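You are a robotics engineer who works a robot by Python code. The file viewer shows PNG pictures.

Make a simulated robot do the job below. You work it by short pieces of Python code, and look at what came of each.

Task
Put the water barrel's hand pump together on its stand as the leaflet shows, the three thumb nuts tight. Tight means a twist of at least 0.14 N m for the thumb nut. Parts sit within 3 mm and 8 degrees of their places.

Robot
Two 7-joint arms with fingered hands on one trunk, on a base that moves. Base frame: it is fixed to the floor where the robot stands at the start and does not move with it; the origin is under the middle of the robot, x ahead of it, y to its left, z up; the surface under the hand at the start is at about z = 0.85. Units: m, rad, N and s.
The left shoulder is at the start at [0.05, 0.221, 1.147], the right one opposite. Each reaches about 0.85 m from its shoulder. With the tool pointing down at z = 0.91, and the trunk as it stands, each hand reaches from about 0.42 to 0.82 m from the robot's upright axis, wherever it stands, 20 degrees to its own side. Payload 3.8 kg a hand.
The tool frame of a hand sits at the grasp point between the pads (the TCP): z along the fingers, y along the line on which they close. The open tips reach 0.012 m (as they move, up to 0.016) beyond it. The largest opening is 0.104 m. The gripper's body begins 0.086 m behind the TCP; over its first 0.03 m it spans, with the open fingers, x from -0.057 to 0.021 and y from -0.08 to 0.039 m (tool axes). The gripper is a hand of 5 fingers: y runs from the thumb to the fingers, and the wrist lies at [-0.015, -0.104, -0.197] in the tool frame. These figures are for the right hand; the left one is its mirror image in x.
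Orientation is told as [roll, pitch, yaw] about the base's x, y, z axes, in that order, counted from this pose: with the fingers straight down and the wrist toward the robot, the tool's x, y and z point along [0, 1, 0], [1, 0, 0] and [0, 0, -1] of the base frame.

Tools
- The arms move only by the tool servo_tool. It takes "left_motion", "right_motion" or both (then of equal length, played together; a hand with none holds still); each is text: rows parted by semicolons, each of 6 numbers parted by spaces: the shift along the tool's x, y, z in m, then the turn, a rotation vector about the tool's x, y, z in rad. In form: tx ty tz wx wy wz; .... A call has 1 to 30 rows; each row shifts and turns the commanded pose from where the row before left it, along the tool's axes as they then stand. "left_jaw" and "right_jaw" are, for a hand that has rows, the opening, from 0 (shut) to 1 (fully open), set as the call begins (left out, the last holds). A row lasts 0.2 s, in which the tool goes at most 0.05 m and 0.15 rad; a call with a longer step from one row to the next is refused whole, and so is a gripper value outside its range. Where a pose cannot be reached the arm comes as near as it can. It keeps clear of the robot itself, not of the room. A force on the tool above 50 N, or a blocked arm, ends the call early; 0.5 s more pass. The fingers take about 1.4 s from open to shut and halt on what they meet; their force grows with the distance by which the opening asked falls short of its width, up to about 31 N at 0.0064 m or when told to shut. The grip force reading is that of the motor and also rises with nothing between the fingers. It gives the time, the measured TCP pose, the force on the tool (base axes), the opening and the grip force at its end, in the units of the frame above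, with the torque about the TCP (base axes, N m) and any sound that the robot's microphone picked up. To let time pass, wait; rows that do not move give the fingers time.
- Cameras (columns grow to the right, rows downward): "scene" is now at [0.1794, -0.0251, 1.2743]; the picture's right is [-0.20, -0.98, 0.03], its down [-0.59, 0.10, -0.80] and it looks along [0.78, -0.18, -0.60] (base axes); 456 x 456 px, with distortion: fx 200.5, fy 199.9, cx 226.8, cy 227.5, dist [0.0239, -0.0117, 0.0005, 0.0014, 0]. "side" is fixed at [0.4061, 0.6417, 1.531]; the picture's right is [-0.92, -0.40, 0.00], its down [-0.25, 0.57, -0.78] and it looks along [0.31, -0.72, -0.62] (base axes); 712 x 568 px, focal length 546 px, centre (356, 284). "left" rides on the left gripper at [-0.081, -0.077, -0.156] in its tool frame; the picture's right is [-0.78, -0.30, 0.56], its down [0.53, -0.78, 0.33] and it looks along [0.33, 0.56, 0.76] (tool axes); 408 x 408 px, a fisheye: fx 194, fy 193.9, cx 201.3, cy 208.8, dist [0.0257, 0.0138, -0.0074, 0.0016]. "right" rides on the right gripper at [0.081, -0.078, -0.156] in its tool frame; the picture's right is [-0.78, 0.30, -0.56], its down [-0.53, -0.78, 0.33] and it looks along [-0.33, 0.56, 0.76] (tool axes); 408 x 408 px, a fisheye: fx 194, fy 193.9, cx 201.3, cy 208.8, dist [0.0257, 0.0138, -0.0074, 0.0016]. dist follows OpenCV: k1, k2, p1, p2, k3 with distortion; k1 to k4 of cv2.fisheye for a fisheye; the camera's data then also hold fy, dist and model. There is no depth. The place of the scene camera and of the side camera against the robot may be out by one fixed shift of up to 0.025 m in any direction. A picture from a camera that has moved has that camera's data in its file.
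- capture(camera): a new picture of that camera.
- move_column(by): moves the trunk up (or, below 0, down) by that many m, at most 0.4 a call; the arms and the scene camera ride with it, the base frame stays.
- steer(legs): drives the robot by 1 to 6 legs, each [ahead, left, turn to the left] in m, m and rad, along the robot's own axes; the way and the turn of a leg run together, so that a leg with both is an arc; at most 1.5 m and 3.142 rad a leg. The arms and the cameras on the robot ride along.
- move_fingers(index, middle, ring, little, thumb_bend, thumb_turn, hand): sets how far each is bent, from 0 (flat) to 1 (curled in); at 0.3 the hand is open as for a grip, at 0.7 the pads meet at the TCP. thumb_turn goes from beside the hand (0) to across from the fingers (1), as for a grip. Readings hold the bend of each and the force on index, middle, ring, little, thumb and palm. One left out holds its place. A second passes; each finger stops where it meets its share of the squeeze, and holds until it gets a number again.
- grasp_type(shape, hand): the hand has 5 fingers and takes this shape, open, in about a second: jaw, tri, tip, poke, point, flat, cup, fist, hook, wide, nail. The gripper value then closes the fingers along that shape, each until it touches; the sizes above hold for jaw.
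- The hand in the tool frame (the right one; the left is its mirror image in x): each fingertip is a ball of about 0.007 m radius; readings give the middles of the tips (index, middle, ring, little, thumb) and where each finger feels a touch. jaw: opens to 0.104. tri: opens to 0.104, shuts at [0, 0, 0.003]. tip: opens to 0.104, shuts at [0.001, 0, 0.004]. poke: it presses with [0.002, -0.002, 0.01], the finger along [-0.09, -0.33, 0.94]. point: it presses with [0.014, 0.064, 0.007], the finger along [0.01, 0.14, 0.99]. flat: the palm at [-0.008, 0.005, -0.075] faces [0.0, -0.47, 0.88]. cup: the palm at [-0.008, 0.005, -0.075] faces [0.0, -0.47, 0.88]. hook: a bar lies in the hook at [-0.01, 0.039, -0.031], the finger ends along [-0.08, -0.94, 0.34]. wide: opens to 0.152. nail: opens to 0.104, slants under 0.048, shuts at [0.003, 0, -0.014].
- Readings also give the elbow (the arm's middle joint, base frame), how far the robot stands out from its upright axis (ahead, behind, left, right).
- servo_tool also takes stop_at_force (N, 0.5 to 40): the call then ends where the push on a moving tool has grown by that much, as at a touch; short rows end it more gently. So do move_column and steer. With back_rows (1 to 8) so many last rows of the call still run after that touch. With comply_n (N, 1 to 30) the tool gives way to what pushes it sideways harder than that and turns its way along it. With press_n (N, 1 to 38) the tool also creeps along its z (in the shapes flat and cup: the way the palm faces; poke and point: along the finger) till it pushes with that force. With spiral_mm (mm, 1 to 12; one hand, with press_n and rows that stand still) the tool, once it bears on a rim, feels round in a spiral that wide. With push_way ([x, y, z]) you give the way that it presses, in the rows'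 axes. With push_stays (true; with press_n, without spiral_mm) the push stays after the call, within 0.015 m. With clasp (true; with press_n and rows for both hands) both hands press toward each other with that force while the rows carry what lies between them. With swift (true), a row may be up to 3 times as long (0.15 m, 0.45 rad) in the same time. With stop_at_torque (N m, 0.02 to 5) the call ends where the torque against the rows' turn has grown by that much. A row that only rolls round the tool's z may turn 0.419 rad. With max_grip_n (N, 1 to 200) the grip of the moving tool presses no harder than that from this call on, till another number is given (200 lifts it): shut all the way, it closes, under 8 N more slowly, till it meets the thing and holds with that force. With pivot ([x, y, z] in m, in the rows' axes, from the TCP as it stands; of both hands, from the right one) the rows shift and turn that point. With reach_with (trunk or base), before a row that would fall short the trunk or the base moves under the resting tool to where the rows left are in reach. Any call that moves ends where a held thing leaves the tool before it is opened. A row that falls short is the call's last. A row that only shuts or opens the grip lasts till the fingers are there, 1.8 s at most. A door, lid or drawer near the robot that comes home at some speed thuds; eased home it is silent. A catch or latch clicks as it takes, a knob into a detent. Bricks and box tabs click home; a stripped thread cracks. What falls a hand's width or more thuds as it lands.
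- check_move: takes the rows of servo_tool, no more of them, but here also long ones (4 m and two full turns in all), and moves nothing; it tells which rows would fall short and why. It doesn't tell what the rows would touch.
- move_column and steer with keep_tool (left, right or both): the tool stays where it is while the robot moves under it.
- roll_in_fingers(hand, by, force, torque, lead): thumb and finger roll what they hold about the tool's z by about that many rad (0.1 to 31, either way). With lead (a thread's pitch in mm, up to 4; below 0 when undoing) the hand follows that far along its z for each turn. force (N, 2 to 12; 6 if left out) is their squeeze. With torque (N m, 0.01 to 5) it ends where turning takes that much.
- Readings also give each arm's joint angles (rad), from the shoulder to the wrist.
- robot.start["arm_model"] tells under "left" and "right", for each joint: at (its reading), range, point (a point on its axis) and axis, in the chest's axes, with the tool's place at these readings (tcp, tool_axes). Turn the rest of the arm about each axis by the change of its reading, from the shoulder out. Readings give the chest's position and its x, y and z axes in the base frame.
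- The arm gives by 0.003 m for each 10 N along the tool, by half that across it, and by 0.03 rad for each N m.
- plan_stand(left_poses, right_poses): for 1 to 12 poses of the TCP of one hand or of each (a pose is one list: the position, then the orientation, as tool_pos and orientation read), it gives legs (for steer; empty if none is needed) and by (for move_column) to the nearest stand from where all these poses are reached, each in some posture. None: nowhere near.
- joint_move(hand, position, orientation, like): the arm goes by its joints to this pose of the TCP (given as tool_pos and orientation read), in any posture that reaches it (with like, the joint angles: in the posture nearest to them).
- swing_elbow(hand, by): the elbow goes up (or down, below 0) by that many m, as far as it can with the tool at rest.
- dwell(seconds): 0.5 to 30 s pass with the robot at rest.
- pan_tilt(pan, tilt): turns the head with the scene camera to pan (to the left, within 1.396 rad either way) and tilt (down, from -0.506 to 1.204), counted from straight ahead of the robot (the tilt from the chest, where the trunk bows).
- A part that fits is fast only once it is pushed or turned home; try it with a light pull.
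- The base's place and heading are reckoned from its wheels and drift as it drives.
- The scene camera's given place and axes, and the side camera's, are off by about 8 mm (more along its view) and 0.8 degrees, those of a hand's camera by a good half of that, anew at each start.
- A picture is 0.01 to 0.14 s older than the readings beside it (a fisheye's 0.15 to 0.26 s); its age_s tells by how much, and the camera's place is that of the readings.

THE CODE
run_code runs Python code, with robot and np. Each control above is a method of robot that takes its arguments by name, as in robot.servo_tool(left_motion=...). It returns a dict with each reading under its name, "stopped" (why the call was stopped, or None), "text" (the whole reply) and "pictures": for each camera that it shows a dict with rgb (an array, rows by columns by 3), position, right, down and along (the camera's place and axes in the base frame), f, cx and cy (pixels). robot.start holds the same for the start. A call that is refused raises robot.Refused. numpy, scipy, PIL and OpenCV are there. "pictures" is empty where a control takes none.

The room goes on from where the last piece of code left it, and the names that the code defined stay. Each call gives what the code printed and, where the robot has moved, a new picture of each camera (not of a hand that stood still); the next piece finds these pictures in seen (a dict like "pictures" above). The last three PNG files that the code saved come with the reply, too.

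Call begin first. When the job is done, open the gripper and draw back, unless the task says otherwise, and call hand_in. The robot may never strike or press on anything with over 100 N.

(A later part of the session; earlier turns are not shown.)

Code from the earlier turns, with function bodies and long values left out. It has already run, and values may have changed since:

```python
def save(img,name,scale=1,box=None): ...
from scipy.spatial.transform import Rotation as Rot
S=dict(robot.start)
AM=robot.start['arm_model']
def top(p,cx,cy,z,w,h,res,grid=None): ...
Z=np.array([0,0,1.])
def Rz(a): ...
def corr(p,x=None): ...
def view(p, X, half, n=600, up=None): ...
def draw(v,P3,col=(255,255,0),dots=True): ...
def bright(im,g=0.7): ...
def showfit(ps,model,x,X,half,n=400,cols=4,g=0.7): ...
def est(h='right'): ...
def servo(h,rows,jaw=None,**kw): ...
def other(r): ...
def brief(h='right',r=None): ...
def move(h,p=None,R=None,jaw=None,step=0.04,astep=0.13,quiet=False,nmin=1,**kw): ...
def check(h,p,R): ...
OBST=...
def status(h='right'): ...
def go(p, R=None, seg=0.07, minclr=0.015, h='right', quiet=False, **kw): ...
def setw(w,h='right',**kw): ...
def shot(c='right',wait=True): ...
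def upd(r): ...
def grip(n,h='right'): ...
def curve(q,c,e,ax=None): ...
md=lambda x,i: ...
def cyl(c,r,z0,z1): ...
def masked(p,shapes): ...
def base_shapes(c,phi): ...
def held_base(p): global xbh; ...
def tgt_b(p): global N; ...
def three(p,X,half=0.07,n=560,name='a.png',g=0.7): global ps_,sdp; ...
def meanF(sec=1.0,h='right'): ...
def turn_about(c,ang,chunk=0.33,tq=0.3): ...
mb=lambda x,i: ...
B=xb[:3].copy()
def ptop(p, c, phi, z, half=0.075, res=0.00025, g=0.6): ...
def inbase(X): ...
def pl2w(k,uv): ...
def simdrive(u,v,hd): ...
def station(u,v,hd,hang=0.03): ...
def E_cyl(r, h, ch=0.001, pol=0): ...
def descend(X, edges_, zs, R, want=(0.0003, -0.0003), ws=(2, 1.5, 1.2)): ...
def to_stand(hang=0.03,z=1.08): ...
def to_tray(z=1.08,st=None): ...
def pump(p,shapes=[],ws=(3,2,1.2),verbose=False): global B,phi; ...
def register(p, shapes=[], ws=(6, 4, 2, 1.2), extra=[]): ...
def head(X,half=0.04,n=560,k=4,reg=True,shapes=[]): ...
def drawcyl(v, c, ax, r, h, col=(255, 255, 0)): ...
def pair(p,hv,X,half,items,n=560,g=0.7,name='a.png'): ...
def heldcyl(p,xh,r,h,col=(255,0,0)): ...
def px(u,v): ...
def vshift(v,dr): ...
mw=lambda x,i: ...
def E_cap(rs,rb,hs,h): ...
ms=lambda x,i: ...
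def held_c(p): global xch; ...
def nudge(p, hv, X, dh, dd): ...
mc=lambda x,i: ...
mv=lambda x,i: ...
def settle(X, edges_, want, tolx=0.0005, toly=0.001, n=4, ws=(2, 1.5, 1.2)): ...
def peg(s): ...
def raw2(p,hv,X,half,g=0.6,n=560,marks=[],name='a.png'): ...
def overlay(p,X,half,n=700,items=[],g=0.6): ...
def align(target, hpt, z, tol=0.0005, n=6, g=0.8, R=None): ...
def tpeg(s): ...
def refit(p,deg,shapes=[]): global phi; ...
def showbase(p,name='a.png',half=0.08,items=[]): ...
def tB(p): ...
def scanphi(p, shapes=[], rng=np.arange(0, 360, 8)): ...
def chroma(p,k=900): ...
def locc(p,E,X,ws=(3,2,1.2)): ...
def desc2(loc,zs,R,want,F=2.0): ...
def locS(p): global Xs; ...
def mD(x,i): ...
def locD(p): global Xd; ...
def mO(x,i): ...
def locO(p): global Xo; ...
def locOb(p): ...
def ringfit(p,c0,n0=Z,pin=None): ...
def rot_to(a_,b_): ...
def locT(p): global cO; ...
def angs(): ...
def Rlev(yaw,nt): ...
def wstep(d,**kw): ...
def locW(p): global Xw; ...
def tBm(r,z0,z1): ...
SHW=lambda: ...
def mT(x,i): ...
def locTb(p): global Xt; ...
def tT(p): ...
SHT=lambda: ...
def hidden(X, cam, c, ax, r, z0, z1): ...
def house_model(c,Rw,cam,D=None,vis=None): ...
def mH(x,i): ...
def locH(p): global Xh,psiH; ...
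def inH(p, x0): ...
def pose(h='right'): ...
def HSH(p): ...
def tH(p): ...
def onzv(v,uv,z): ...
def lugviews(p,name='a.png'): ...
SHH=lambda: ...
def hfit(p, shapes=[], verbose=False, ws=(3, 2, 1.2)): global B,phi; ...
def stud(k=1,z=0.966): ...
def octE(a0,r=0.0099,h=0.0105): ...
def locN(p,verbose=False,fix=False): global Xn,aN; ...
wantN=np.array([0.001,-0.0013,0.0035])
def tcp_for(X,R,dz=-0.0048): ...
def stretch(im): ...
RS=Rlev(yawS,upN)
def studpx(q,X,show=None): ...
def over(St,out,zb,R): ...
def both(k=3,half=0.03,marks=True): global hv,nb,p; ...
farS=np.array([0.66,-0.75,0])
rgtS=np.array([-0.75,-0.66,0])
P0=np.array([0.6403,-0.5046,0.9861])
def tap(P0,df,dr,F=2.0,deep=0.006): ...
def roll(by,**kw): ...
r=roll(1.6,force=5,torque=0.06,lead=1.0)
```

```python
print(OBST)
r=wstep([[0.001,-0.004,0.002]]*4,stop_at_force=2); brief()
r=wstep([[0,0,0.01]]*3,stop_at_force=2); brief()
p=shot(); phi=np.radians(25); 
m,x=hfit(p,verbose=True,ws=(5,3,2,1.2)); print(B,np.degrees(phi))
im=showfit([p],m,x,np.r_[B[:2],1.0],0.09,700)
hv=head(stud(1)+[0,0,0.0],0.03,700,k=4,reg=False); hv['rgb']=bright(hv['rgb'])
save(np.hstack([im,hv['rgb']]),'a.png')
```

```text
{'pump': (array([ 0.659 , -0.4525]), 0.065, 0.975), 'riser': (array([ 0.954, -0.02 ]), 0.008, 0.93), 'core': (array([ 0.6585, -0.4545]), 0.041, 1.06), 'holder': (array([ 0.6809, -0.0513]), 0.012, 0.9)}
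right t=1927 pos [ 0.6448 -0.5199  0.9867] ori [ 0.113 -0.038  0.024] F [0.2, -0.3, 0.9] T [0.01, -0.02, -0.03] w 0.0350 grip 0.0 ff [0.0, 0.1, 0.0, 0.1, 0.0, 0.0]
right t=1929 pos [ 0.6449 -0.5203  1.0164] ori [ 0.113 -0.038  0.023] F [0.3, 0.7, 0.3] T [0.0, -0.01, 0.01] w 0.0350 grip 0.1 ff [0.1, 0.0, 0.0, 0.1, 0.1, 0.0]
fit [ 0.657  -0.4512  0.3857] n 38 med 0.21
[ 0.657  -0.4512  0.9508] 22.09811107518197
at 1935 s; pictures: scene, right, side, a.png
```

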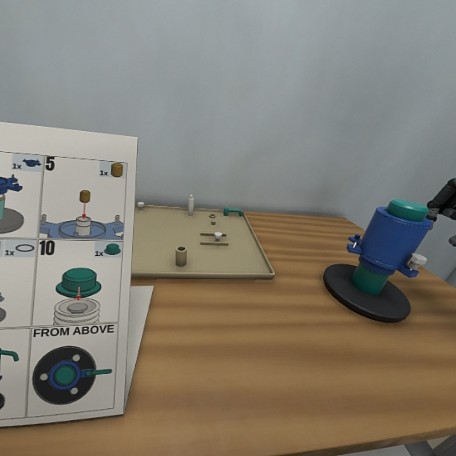

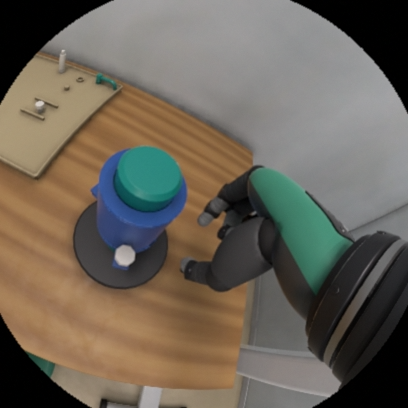

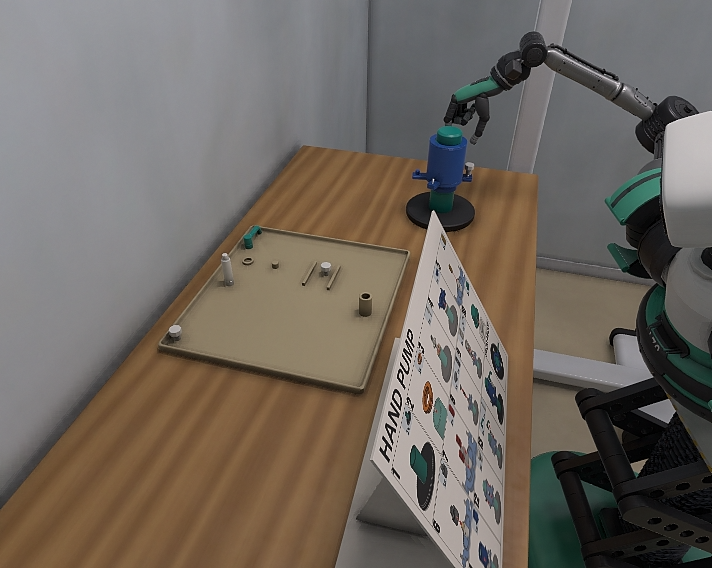

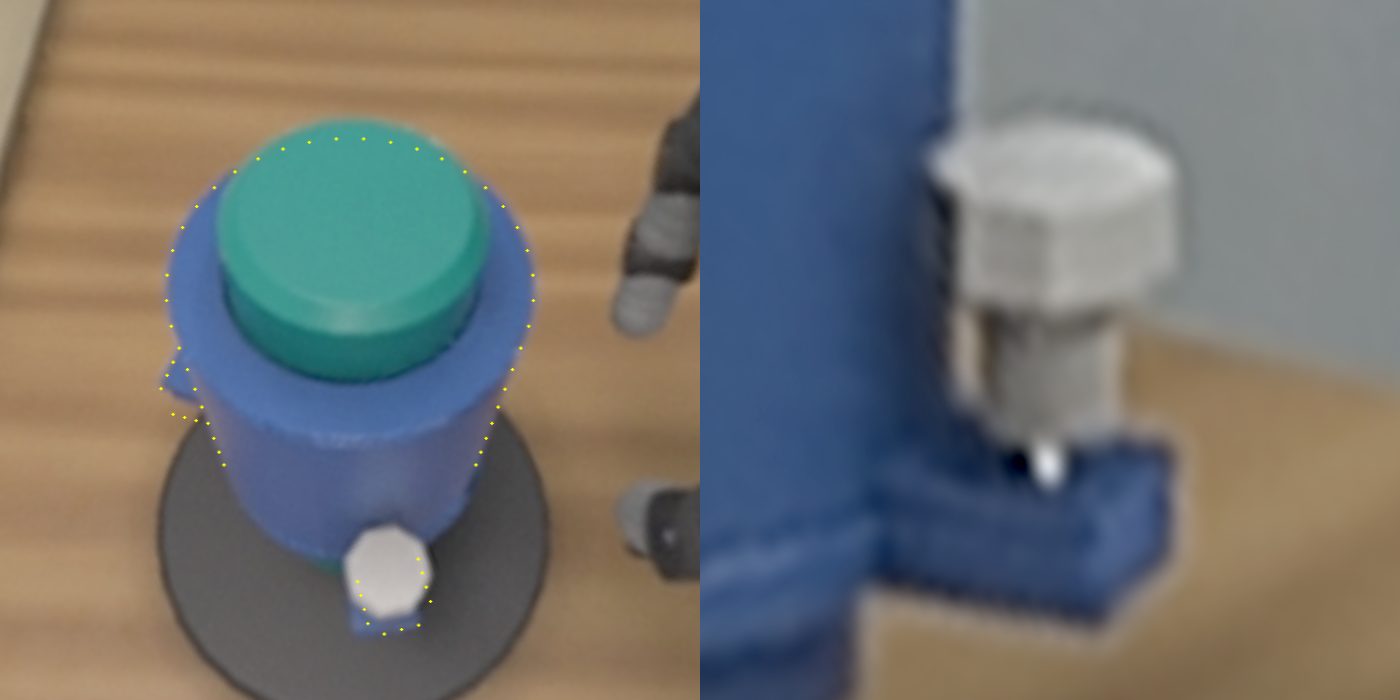

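```python
def Rnut(beta,th,tilt): return Rlev(beta-1.5*np.pi+th,np.array([np.sin(tilt),0,-np.cos(tilt)]))
def nutpos(beta,z): return np.r_[B[:2],z]+Rz(beta)@[0.0512,0,0]
for tilt in (0.2,0.4,0.6):
    for bd in (200,220,240,255,270,285,300):
        b_=np.radians(bd); out=[]
        for th in (-0.4,0,0.4):
            R_=Rnut(b_,th,tilt); t_=nutpos(b_,0.974)-R_@wantN
            s_=check('right',t_,R_); out.append('ok' if 'every row' in s_ else 'NO')
        print(tilt,bd,out)
print(AM['right']['range'])
```

```text
0.2 200 ['ok', 'ok', 'ok']
0.2 220 ['ok', 'ok', 'ok']
0.2 240 ['ok', 'ok', 'ok']
0.2 255 ['ok', 'ok', 'ok']
0.2 270 ['ok', 'ok', 'ok']
0.2 285 ['ok', 'ok', 'ok']
0.2 300 ['ok', 'ok', 'ok']
0.4 200 ['ok', 'ok', 'ok']
0.4 220 ['ok', 'ok', 'ok']
0.4 240 ['ok', 'ok', 'ok']
0.4 255 ['ok', 'ok', 'ok']
0.4 270 ['ok', 'ok', 'ok']
0.4 285 ['ok', 'ok', 'ok']
0.4 300 ['ok', 'ok', 'ok']
0.6 200 ['ok', 'ok', 'ok']
0.6 220 ['ok', 'ok', 'ok']
0.6 240 ['ok', 'ok', 'ok']
0.6 255 ['ok', 'ok', 'ok']
0.6 270 ['ok', 'ok', 'ok']
0.6 285 ['ok', 'ok', 'ok']
0.6 300 ['ok', 'ok', 'ok']
[[-1.15192, 2.96706], [-0.40143, 2.56563], [-2.56563, 2.56563], [0.03491, 2.51327], [-2.86234, 2.86234], [-2.00713, 2.00713], [-3.00197, 3.00197]]
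at 1935 s; pictures: scene, side
```

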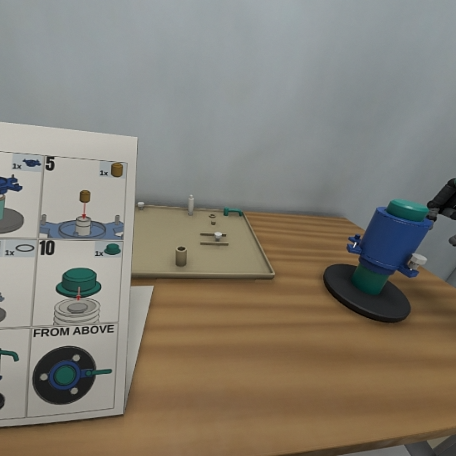

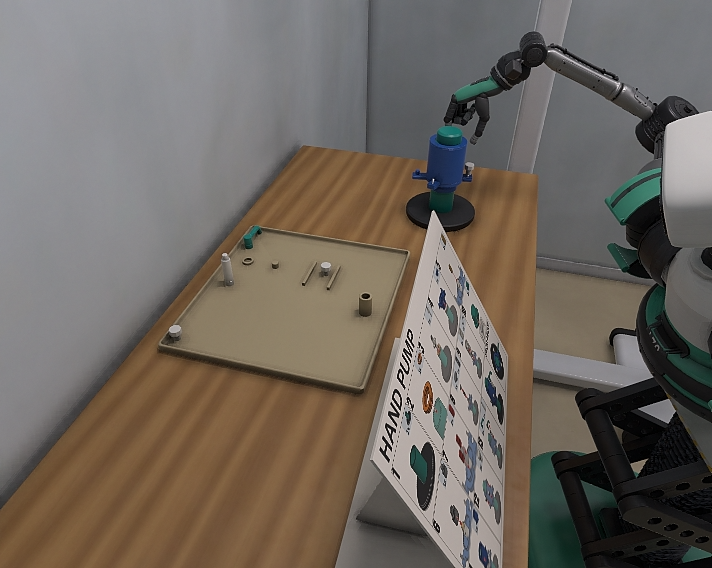

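```python
TILT=0.3; wantS=np.array([0.0018,-0.001,0.0037])
def arc(b0,b1,rad,z,th=0.0,tilt=None,n=None):
    n=n or max(1,int(np.ceil(abs(b1-b0)/0.3)))
    for b_ in np.linspace(b0,b1,n+1)[1:]:
        R_=Rnut(b_,th,TILT if tilt is None else tilt); go(np.r_[B[:2],z]+Rz(b_)@[rad,0,0],R_,quiet=True,stop_at_force=3)
    status()
go(np.r_[B[:2],1.02]+Rz(np.radians(260))@[0.078,0,0],Rnut(np.radians(260),0.1,TILT),stop_at_force=3)
arc(np.radians(260),np.radians(200),0.078,1.02,0.15)
p=shot(); phi=np.radians(20); m,x=hfit(p,verbose=True,ws=(5,3,2,1.2)); print(B,np.degrees(phi))
Xn=np.r_[stud(1)[:2],0.980]; aN=0.0
v=view(p,Xn-[0,0,0.005],0.04,700); v['rgb']=bright(v['rgb'])
for e in octE(aN): draw(v,curve(v,Xn,e,Z)[0])
save(np.hstack([showfit([p],m,x,np.r_[B[:2],1.0],0.09,700),v['rgb']]),'a.png')
```

```text
at [ 0.6442 -0.5282  1.0201] [ 0.3    0.003 -0.079] clr ('pole', 15, 0.099) q [1.585, 2.107, -0.85, 1.78, 1.904, -1.279, 0.379]
right q [1.302, 2.306, -0.511, 2.292, 1.567, -1.555, 1.784] elbow uv [ 0.111 -0.62 ] z 1.135 clr ('core', 16, 0.108) chest z 1.0239
fit [ 0.6564 -0.4518  0.3022] n 43 med 0.22
[ 0.6564 -0.4518  0.9508] 17.313073403721496
at 1942 s; pictures: scene, right, side, a.png
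```

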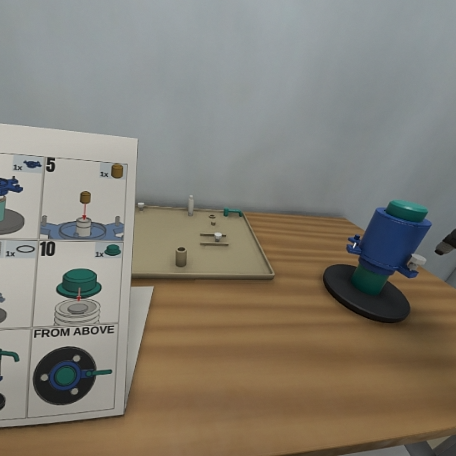

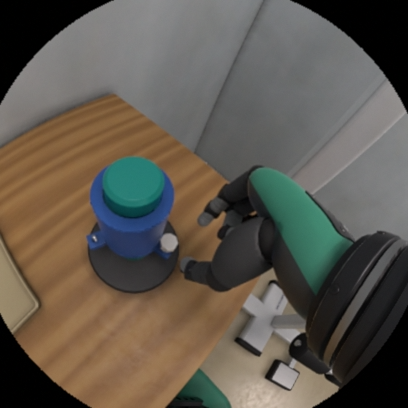

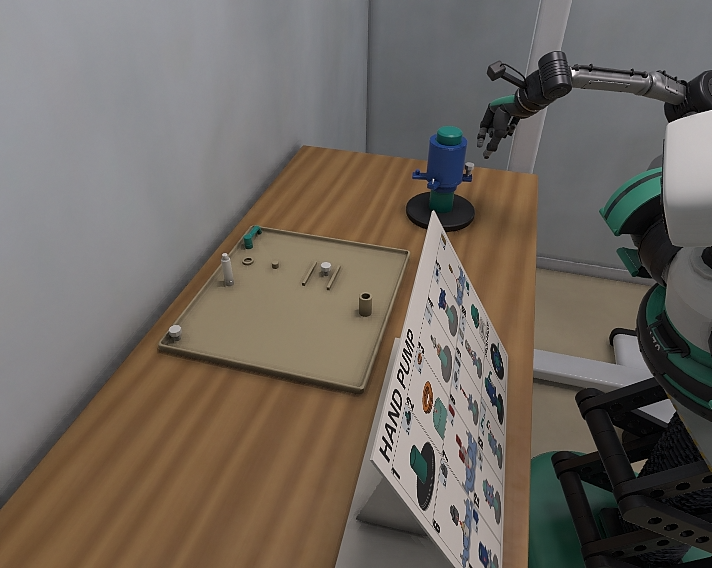

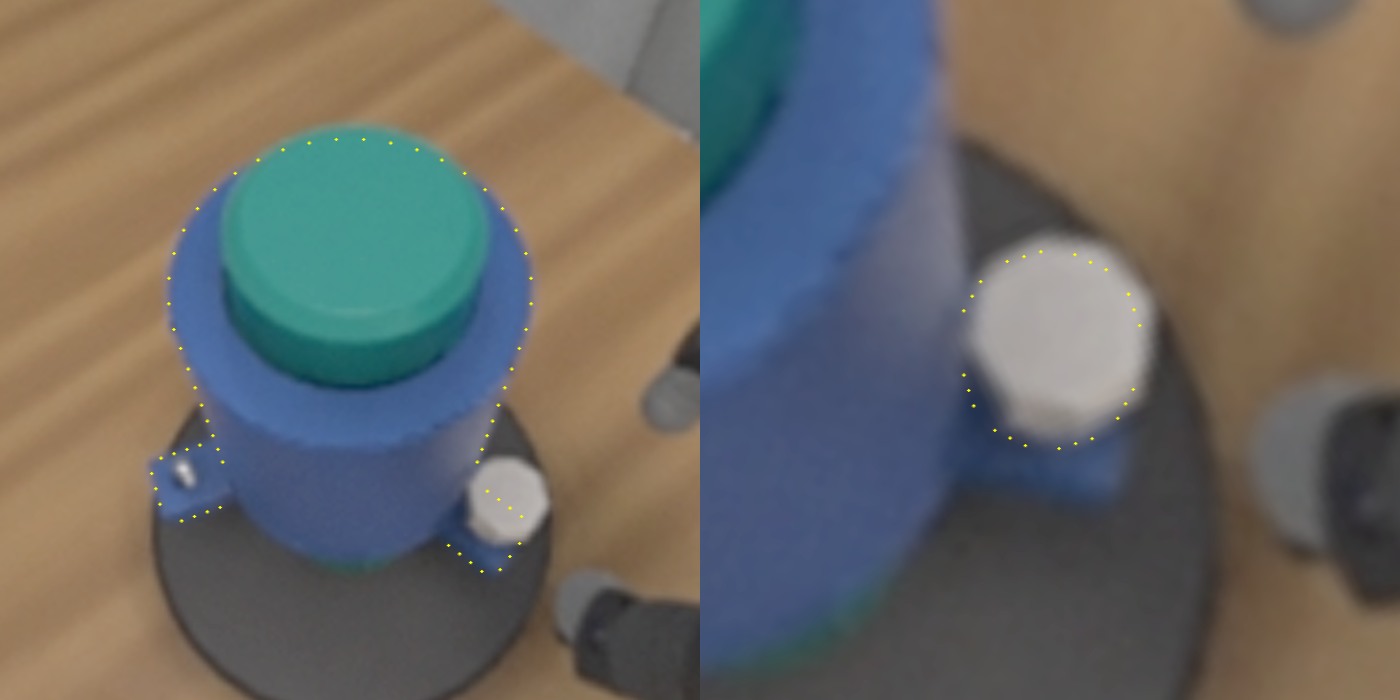

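```python
from scipy.ndimage import map_coordinates, gaussian_filter
def nutfit(p,X,rng=0.004,show=False):
    res=0.0002; n=200
    im=top(p,X[0],X[1],X[2],n*res,n*res,res).astype(float)
    g=im.min(2)-0.5*(im.max(2)-im.min(2)); g=gaussian_filter(g,1.0)     # bright and unsaturated
    ts=np.array([-0.0025,-0.0012,0,0.0012,0.0025]); 
    def score(dx,dy,a):
        an=a+np.arange(8)*np.pi/4; nx,ny=np.cos(an)[:,None],np.sin(an)[:,None]; s=0
        vals=[]
        for r_ in(0.0099-0.0009,0.0099+0.0009):
            x_=dx+r_*nx-ts*ny; y_=dy+r_*ny+ts*nx
            vals.append(map_coordinates(g,[(im.shape[0]-1)/2-x_/res,(im.shape[1]-1)/2-y_/res],order=1,mode='nearest'))
        d=vals[0]-vals[1]; return (np.sign(d)*np.sqrt(np.abs(d))).mean()
    best=max(((score(dx,dy,a),dx,dy,a) for dx in np.arange(-rng,rng+1e-9,0.001) for dy in np.arange(-rng,rng+1e-9,0.001) for a in (0,0.26,0.52)))
    from scipy.optimize import minimize
    bs=None
    for a0 in (0.1,0.36,0.62):
        o=minimize(lambda x:-score(x[0]*1e-3,x[1]*1e-3,x[2]*0.2),[best[1]*1e3,best[2]*1e3,a0/0.2],method='Nelder-Mead',options=dict(xatol=0.02,fatol=1e-3,initial_simplex=np.array([best[1]*1e3,best[2]*1e3,a0/0.2])+np.r_[np.zeros((1,3)),np.eye(3)*0.5]))
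        if bs is None or o.fun<bs.fun: bs=o
    x=bs.x; return np.r_[X[0]+x[0]*1e-3,X[1]+x[1]*1e-3,X[2]],(x[2]*0.2)%(np.pi/4),-bs.fun
def nutview(p,X,a,half=0.03,n=500):
    v=view(p,X-[0,0,0.005],half,n); v['rgb']=bright(v['rgb'])
    for e in octE(a,h=0.0): draw(v,curve(v,X,e,Z)[0],(255,0,0))
    return v['rgb']
import time; t0=time.time(); Xn,aN,sc_=nutfit(p,Xn); print(Xn,aN,sc_,time.time()-t0); P1=[(p,Xn.copy())]; ims=[nutview(p,Xn,aN)]
beta=np.arctan2(*(Xn-B)[1::-1])%(2*np.pi); print(np.degrees(beta))
R_=Rnut(beta,0.0,TILT); out_=Rz(beta)@[1.,0,0]
setw(0.032)
go(Xn+[0,0,0.022]+out_*0.008-R_@wantS,R_,stop_at_force=2)
p=shot(); Xn,aN,sc_=nutfit(p,Xn); print(Xn,aN,sc_); P1.append((p,Xn.copy())); ims.append(nutview(p,Xn,aN))
move('right',Xn+[0,0,0.008]+out_*0.004-R_@wantS,R_,step=0.004,stop_at_force=2)
p=shot(); Xn,aN,sc_=nutfit(p,Xn); print(Xn,aN,sc_); P1.append((p,Xn.copy())); ims.append(nutview(p,Xn,aN))
save(np.hstack(ims),'a.png'); m,x=hfit(p); print(B,np.degrees(phi),np.linalg.norm((Xn-B)[:2]))
```

```text
[ 0.6129 -0.4685  0.98  ] 0.3882758083047872 7.2740927356269465 0.08287429809570312
201.0520575002795
at [ 0.603  -0.4727  1.0038] [ 0.299  0.002 -1.204] clr ('core', 16, 0.08) q [1.154, 2.243, -0.456, 2.264, 1.517, -1.604, 1.974]
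[ 0.6125 -0.4694  0.98  ] 0.3021827945228564 6.231834437690403
right t=1946 pos [ 0.6063 -0.4728  0.9908] ori [ 0.3    0.001 -1.204] F [0.8, 0.6, -0.4] T [0.03, -0.01, -0.02] w 0.0337 grip 0.1 ff [0.1, 0.0, 0.0, 0.1, 0.0, 0.1]
[ 0.6119 -0.4687  0.98  ] 0.5141530756924894 4.907879238064356
[ 0.6555 -0.4506  0.9508] 16.089670388078133 0.047255232880203224
at 1946 s; pictures: scene, right, side, a.png
```

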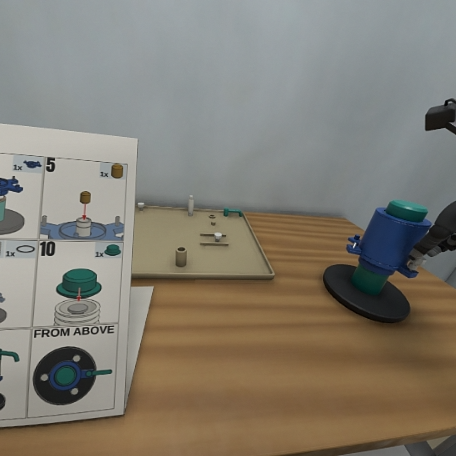

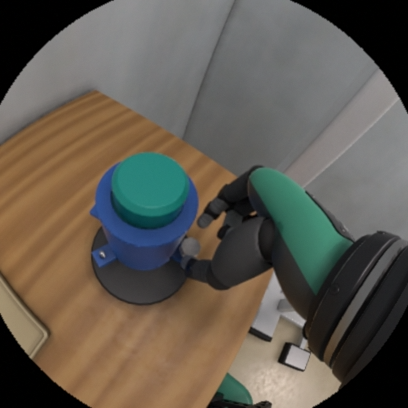

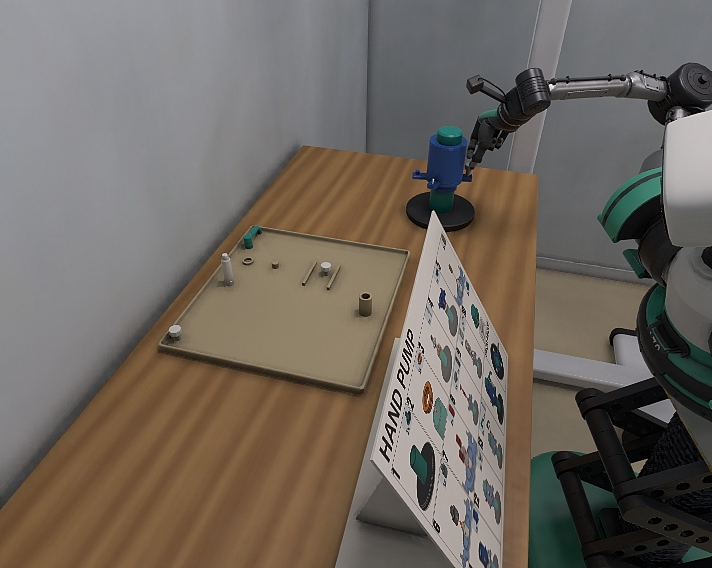

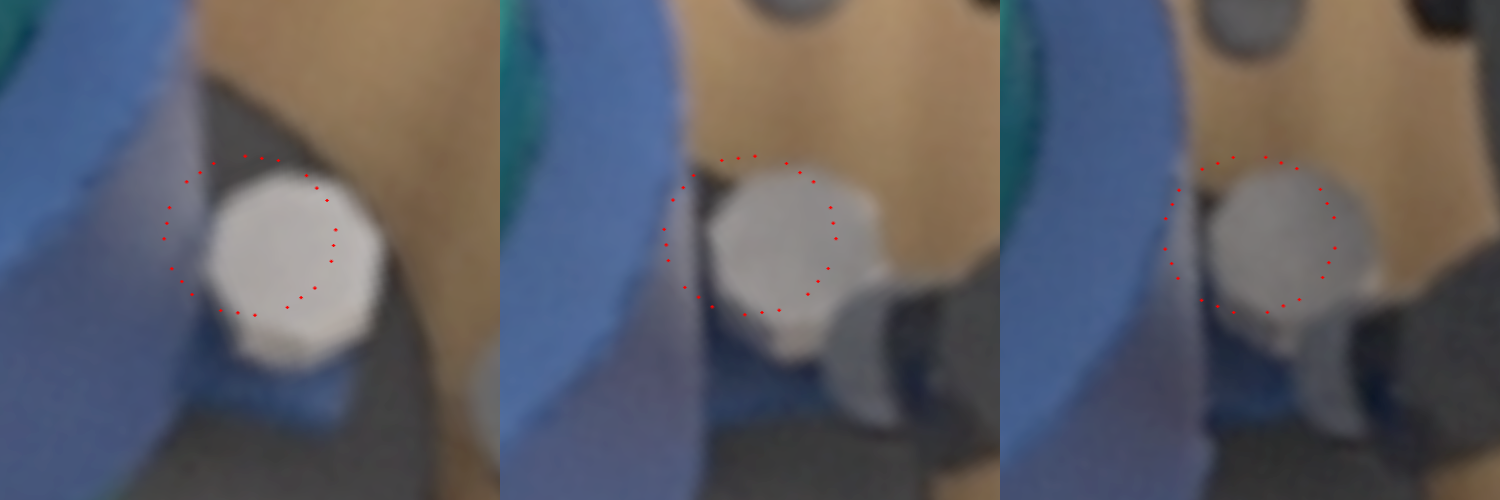

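```python
_nutfit=nutfit
def nutfit(p,X,rng=0.004): return _nutfit(corr(p),X,rng)
ims=[]; X0=np.array([0.607,-0.467,0.98])
for q,_ in P1:
    Xn,aN,sc_=nutfit(q,X0); print(Xn,aN,sc_); ims.append(nutview(q,Xn,aN))
print(np.linalg.norm((Xn-B)[:2]),np.degrees(np.arctan2(*(Xn-B)[1::-1])))
save(np.hstack(ims),'a.png')
```

```text
[ 0.6069 -0.4689  0.98  ] 0.42066254495246885 7.420306927277738
[ 0.6068 -0.469   0.98  ] 0.2848617111670959 6.289426684359791
[ 0.6063 -0.468   0.98  ] 0.5055212141142994 5.003883219213952
0.05227390204040564 -160.45041018660928
at 1946 s; pictures: a.png
```

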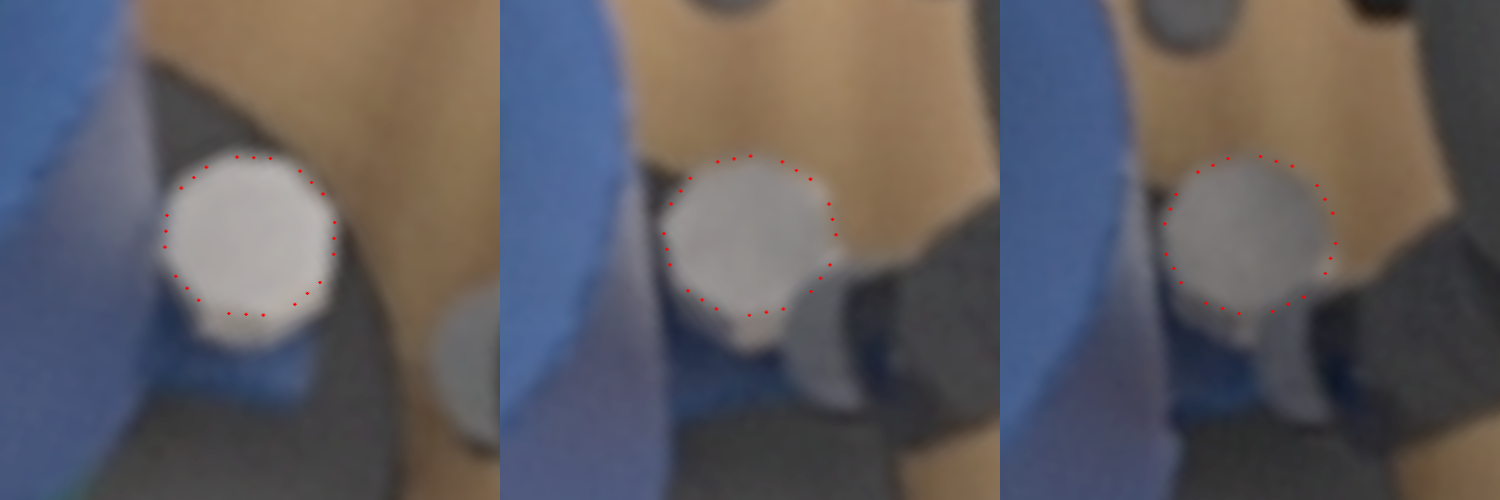

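```python
Xn=np.array([0.6066,-0.4686,0.980]); beta=np.radians(199.6)
def nuterr(p):
    global Xn,aN
    X_,a_,s_=nutfit(p,Xn,0.003); e=(X_-(p['tcp']+p['R']@wantS))[:2]
    if s_>3: Xn,aN=X_,a_
    return e,s_
R_=Rnut(beta,0.0,TILT)
move('right',Xn+[0,0,0.003]-R_@wantS+out_*0.001,R_,step=0.003,stop_at_force=2)
p=shot(); e,s_=nuterr(p); print(e,s_,aN)
r=wstep([[e[0]/2,e[1]/2,-0.002]]*2+[[0,0,-0.002]]*2,stop_at_force=2); brief()
p=shot(); e,s_=nuterr(p); print(e,s_,aN)
def look(X=None,k=3,half=0.03,name='a.png'):
    X=Xn if X is None else X
    p=shot(); hv=head(X-[0,0,0.012],half,600,k=k,reg=False); sd=shot('side',False)
    save(np.hstack([nutview(p,X,aN,half,600),bright(hv['rgb']),bright(view(sd,X,0.05,600)['rgb'])]),name)
look()
```

```text
right t=1947 pos [ 0.6033 -0.4706  0.9865] ori [ 0.3    0.001 -1.225] F [-0.2, 0.4, 0.6] T [0.03, 0.04, 0.0] w 0.0337 grip 0.1 ff [0.1, 0.1, 0.1, 0.1, 0.0, 0.1]
[0.0008 0.0011] 5.778083452112888 0.41186884185204653
right t=1949 pos [ 0.6041 -0.4698  0.9787] ori [ 0.3    0.002 -1.222] F [-0.9, -1.0, 0.6] T [0.04, -0.01, -0.03] w 0.0337 grip 0.1 ff [0.1, 0.0, 0.0, 0.0, 0.1, 0.1]
[0.0003 0.0001] 6.058884469759515 0.3687610459320718
at 1955 s; pictures: scene, right, side, a.png
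```

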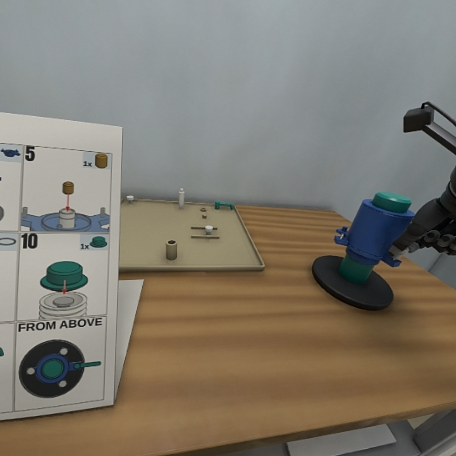

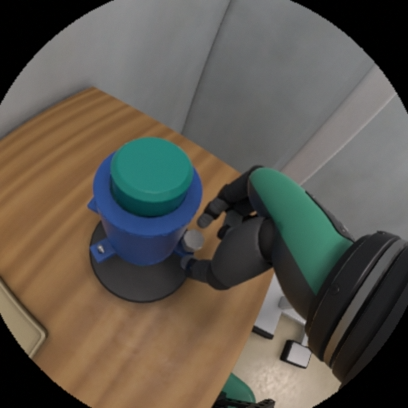

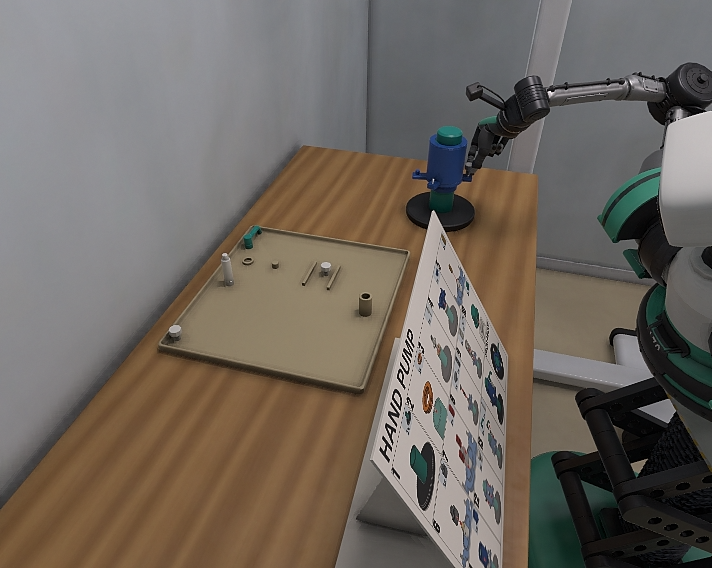

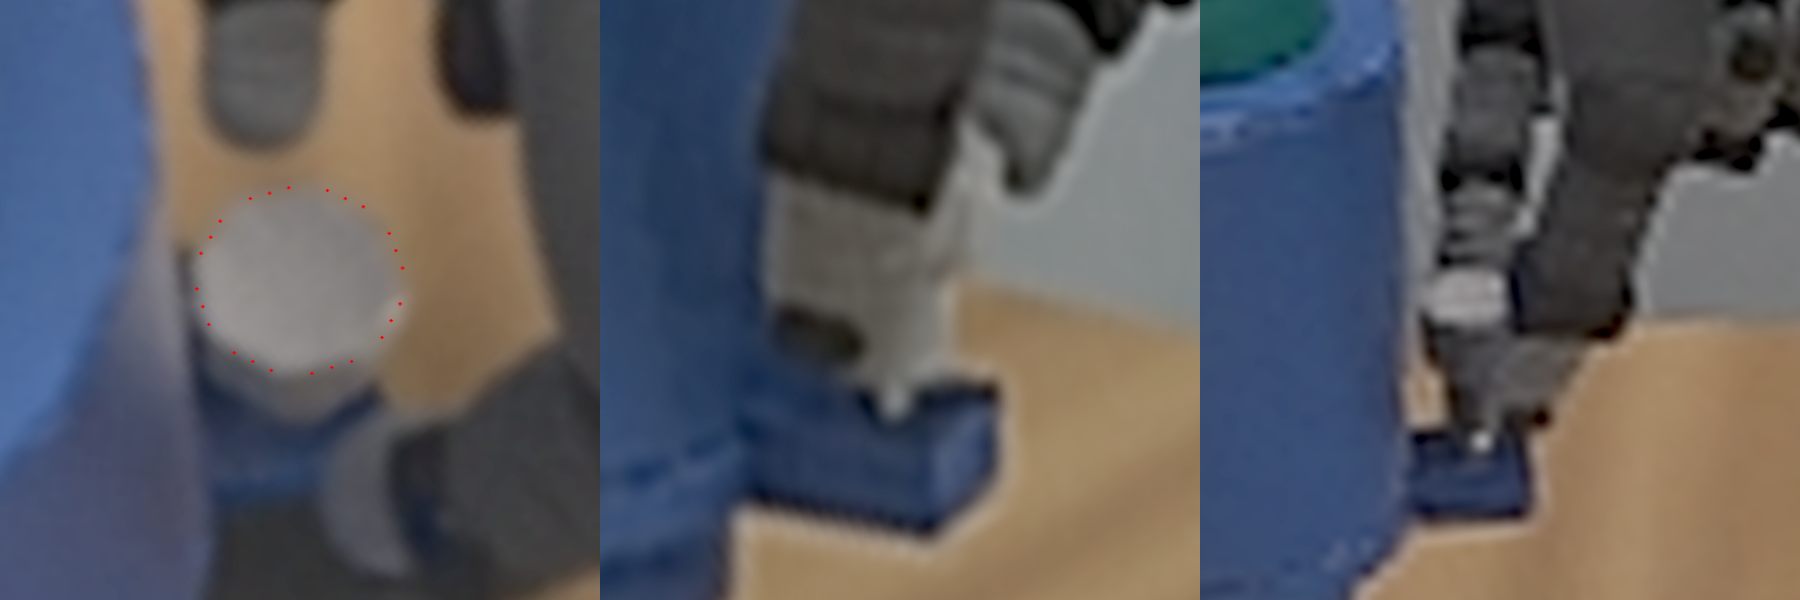

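```python
import io,contextlib
def quiet(f,*a,**k):
    with contextlib.redirect_stdout(io.StringIO()): return f(*a,**k)
def theta():
    R_=est()[1]; y=R_[:,1]; return (np.arctan2(y[1],y[0])-(beta-1.5*np.pi)+np.pi)%(2*np.pi)-np.pi
def yawto(th,e=(0,0),zc=None,per=0.08,**kw):
    p0,Ra=est(); c0=p0+Ra@wantS; th0=theta(); c1=np.r_[c0[:2]+np.asarray(e),c0[2] if zc is None else zc]
    n=min(30,max(2,int(np.ceil(abs(th-th0)/per)))); Rb=Rnut(beta,th,TILT); rv=Rot.from_matrix(Rb@Ra.T).as_rotvec(); rows=[]; pp,RR=p0,Ra
    for j in range(1,n+1):
        Rn=Rot.from_rotvec(rv*j/n).as_matrix()@Ra; pj=c0+(c1-c0)*j/n-Rn@wantS
        rows.append(np.r_[RR.T@(pj-pp),Rot.from_matrix(RR.T@Rn).as_rotvec()]); pp,RR=pj,Rn
    return servo('right',rows,**kw)
def tch():
    T=S.get('right_touch')
    return None if not T else [None if t is None else np.round(np.array(t)*1e3,1).tolist() for t in (T[0],T[4])]
SL=[]
def stroke(F=6,tq=0.08,A=0.28,dz=-0.0003,per=0.056,wo=0.028,verbose=True):
    global beta
    zc=Xn[2]-0.0048
    quiet(setw,wo); r=quiet(yawto,A,zc=zc); f0=list(S['right_finger forces'])
    p=shot(); e,s_=nuterr(p); a0=aN
    if s_<3 or np.hypot(*e)>0.004: print('lost the nut',e,s_); return 'lost'
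    beta=np.arctan2(*(Xn-B)[1::-1])%(2*np.pi)
    if np.hypot(*e)>0.0006: quiet(yawto,A,e=e*0.9,zc=zc)
    quiet(grip,F); t0=tch(); w0=S['right_width']; th0=theta()
    r=quiet(yawto,-A,zc=zc+dz,per=per,stop_at_torque=tq)
    r2=upd(robot.dwell(seconds=0.5))
    if verbose: print('beta %.1f e'%np.degrees(beta),np.round(e*1e3,1),'s %.1f a %.2f'%(s_,a0),'open ff',max(f0),'th %.2f->%.2f'%(th0,theta()),'w %.4f'%w0,'F',S['right_mean force'],'Tz',S['right_torque'][2],'ff',S['right_finger forces'][0],S['right_finger forces'][4],t0,tch(),r.get('heard',''),'STOP' if r['stopped'] else '')
    SL.append(th0-theta())
    if r.get('heard'): return 'heard'
    return 'stop' if r['stopped'] else None
for i in range(2):
    if stroke(): break
look()
```

```text
beta 200.6 e [ 0.3 -0.2] s 6.6 a 0.34 open ff 0.1 th 0.26->-0.28 w 0.0167 F [-0.91, 0.38, 2.84] Tz 0.03 ff 5.6 6.2 [[0.5, 11.0, 3.9], [1.1, -10.1, 3.1]] [[1.5, 9.9, 3.8], [0.6, -10.0, 2.6]]  
beta 202.8 e [ 1.5 -0.5] s 7.1 a 0.63 open ff 0.1 th 0.28->-0.28 w 0.0164 F [-0.14, 0.05, 0.14] Tz 0.04 ff 5.3 5.9 [[0.7, 9.1, 3.8], [0.5, -11.8, 2.5]] [[1.0, 8.5, 4.1], [0.7, -11.0, 2.6]]
at 1977 s; pictures: scene, right, side, a.png
```

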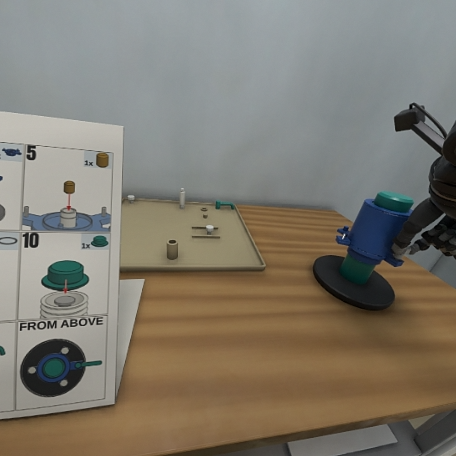

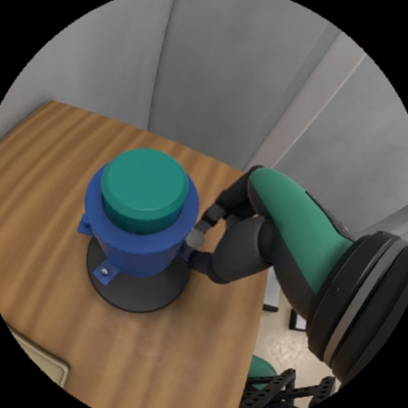

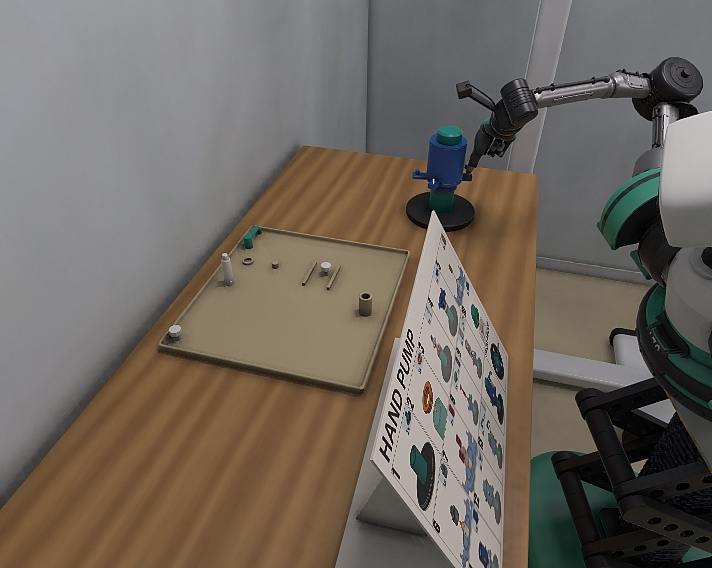

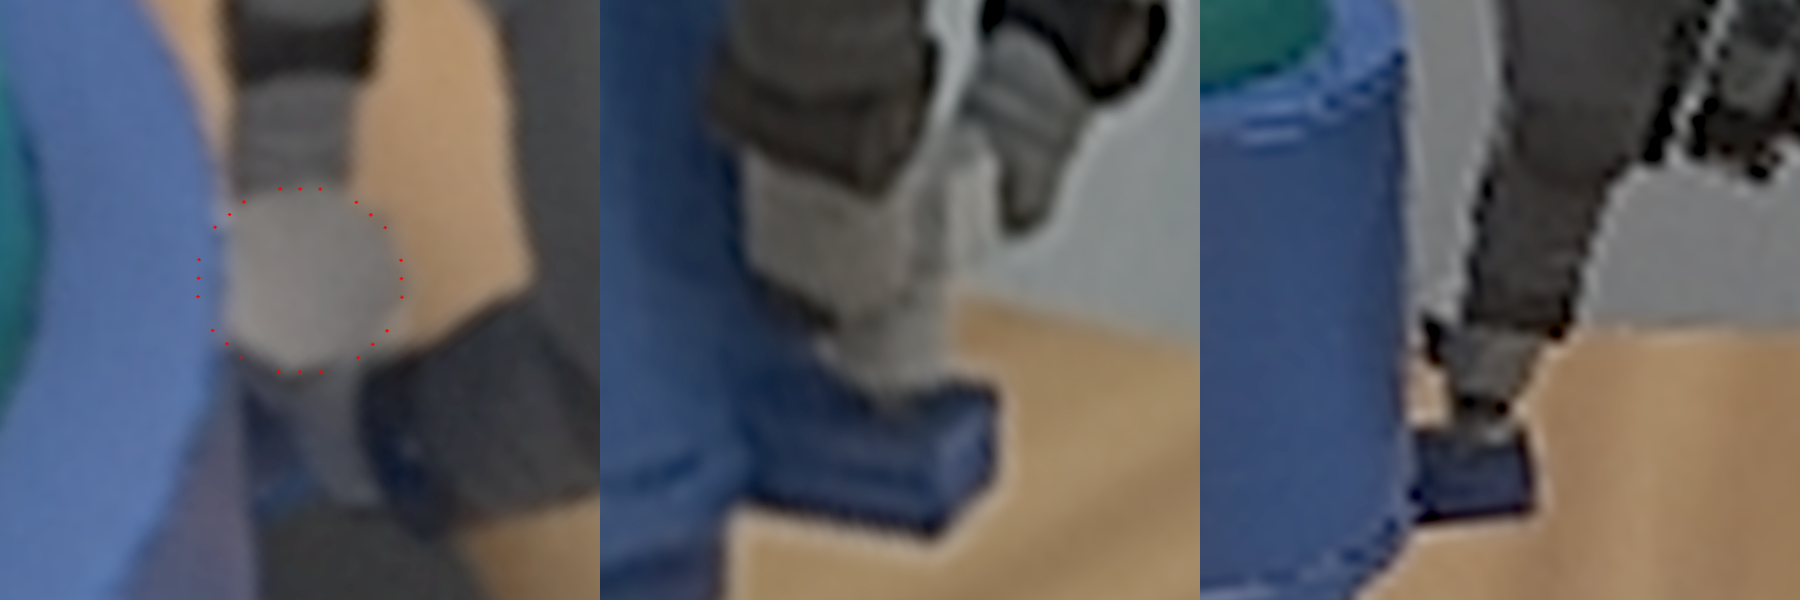

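```python
t0=time.time()
for i in range(8):
    if stroke(): break
print(sum(SL),time.time()-t0)
quiet(setw,0.028); quiet(yawto,0.28); p=shot(); nuterr(p); look()
```

```text
beta 203.8 e [-0.3 -0.6] s 6.9 a 0.11 open ff 0.1 th 0.28->-0.28 w 0.0140 F [-1.61, 0.05, 0.58] Tz 0.01 ff 3.2 3.6 [[0.4, 9.2, 4.0], [0.9, -11.8, 3.8]] [[1.1, 9.3, 5.5], [1.6, -10.7, 3.5]]  
beta 202.4 e [1.8 0.5] s 6.9 a 0.40 open ff 0.0 th 0.28->-0.28 w 0.0142 F [-1.17, 0.38, 0.3] Tz 0.08 ff 6.0 6.9 [[1.2, 7.9, 5.2], [1.1, -12.2, 3.3]] [[1.1, 8.6, 4.9], [1.2, -10.9, 3.4]]  
beta 202.3 e [-0.1 -0.7] s 6.9 a 0.75 open ff 0.1 th 0.28->-0.28 w 0.0110 F [-2.82, -0.08, 1.65] Tz 0.02 ff 6.8 8.1 [[2.0, 9.1, 4.8], [1.3, -10.9, 3.8]] [[1.9, 9.0, 4.7], [1.4, -11.3, 4.0]]  
beta 203.2 e [ 1.  -1.4] s 7.2 a 0.24 open ff 0.1 th 0.28->-0.28 w 0.0143 F [-1.28, 0.41, 0.58] Tz 0.01 ff 5.5 6.4 [[0.3, 7.7, 5.5], [1.8, -11.5, 3.3]] [[0.3, 7.6, 5.2], [0.0, -11.7, 4.5]]  
beta 203.6 e [-0.7  0.4] s 7.0 a 0.63 open ff 0.1 th 0.28->-0.28 w 0.0126 F [-0.99, 0.47, 0.11] Tz 0.04 ff 3.1 4.5 [[0.7, 8.2, 4.8], [1.4, -10.8, 3.6]] [[1.8, 8.7, 4.2], [2.2, -11.8, 3.3]]  
beta 204.5 e [ 0.9 -0.7] s 6.7 a 0.19 open ff 0.1 th 0.28->-0.27 w 0.0137 F [-1.85, -0.31, 0.73] Tz -0.01 ff 2.5 3.1 [[0.9, 9.1, 5.4], [0.5, -10.5, 3.5]] [[3.1, 8.6, 4.9], [2.2, -10.2, 4.0]]  
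beta 206.1 e [ 1.2 -2.3] s 6.9 a 0.70 open ff 0.1 th 0.28->-0.28 w 0.0141 F [-1.15, -0.33, 0.63] Tz 0.04 ff 2.9 3.3 [[0.5, 9.2, 5.6], [0.7, -10.5, 2.7]] [[2.6, 9.6, 4.4], [1.8, -10.8, 3.9]]  
beta 207.6 e [ 1.3 -0.9] s 6.8 a 0.25 open ff 0.1 th 0.28->-0.27 w 0.0165 F [-1.54, -0.1, 0.88] Tz -0.01 ff 5.2 5.9 [[1.5, 11.2, 4.6], [-0.6, -9.1, 2.7]] [[1.1, 11.3, 3.4], [0.1, -8.9, 4.8]]  
5.56075202388575 428.3451626300812
at 2063 s; pictures: scene, right, side, a.png
```

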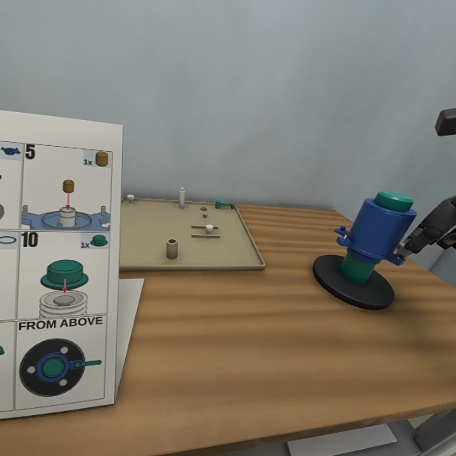

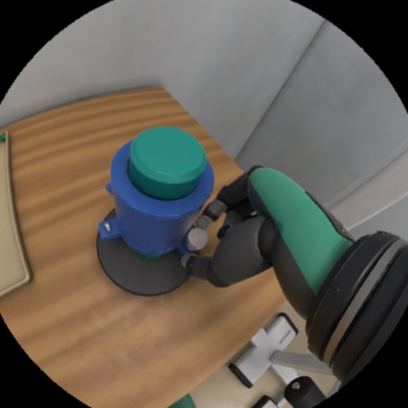

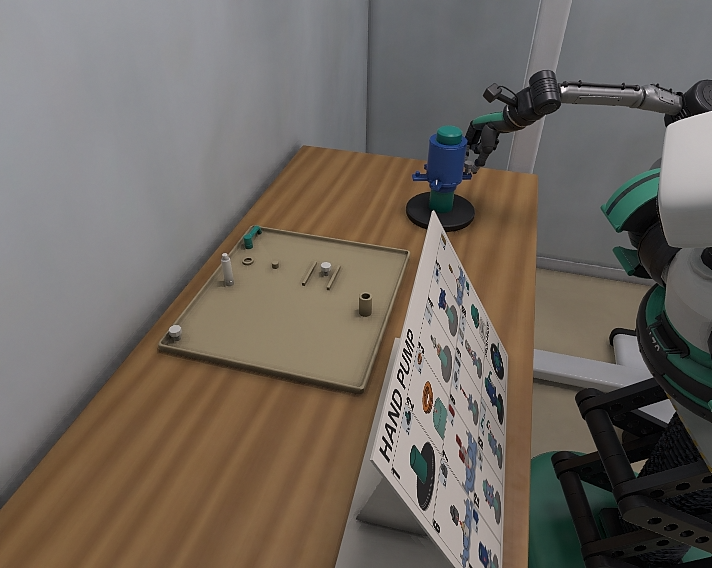

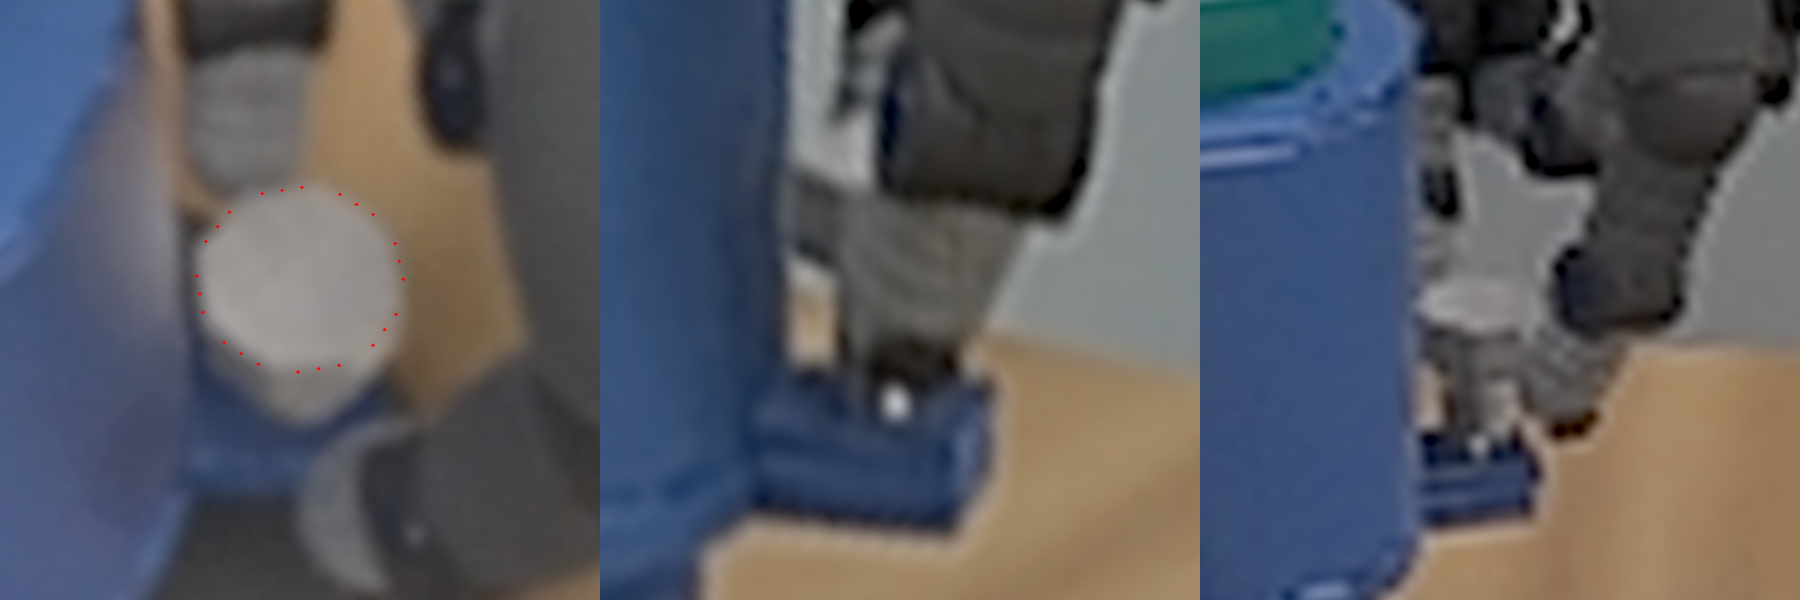

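```python
quiet(yawto,0.1); out_=Rz(beta)@[1.,0,0]
wstep([out_*0.002+[0,0,0.007]]*4,stop_at_force=2)
p=shot(); phi=beta-np.pi-0.03; m,x=hfit(p); print(B,np.degrees(phi))
def gapview(k=4,kk=1):
    hv=head(stud(kk),0.03,700,k=k,reg=False); hv['rgb']=bright(hv['rgb'])
    for t in range(0,700,35): hv['rgb'][t,:12]=255
    return hv
hv=gapview(); save(hv,'a.png')
```

```text
[ 0.6568 -0.4528  0.9508] 26.565956118096366
at 2072 s; pictures: scene, right, side, a.png
```

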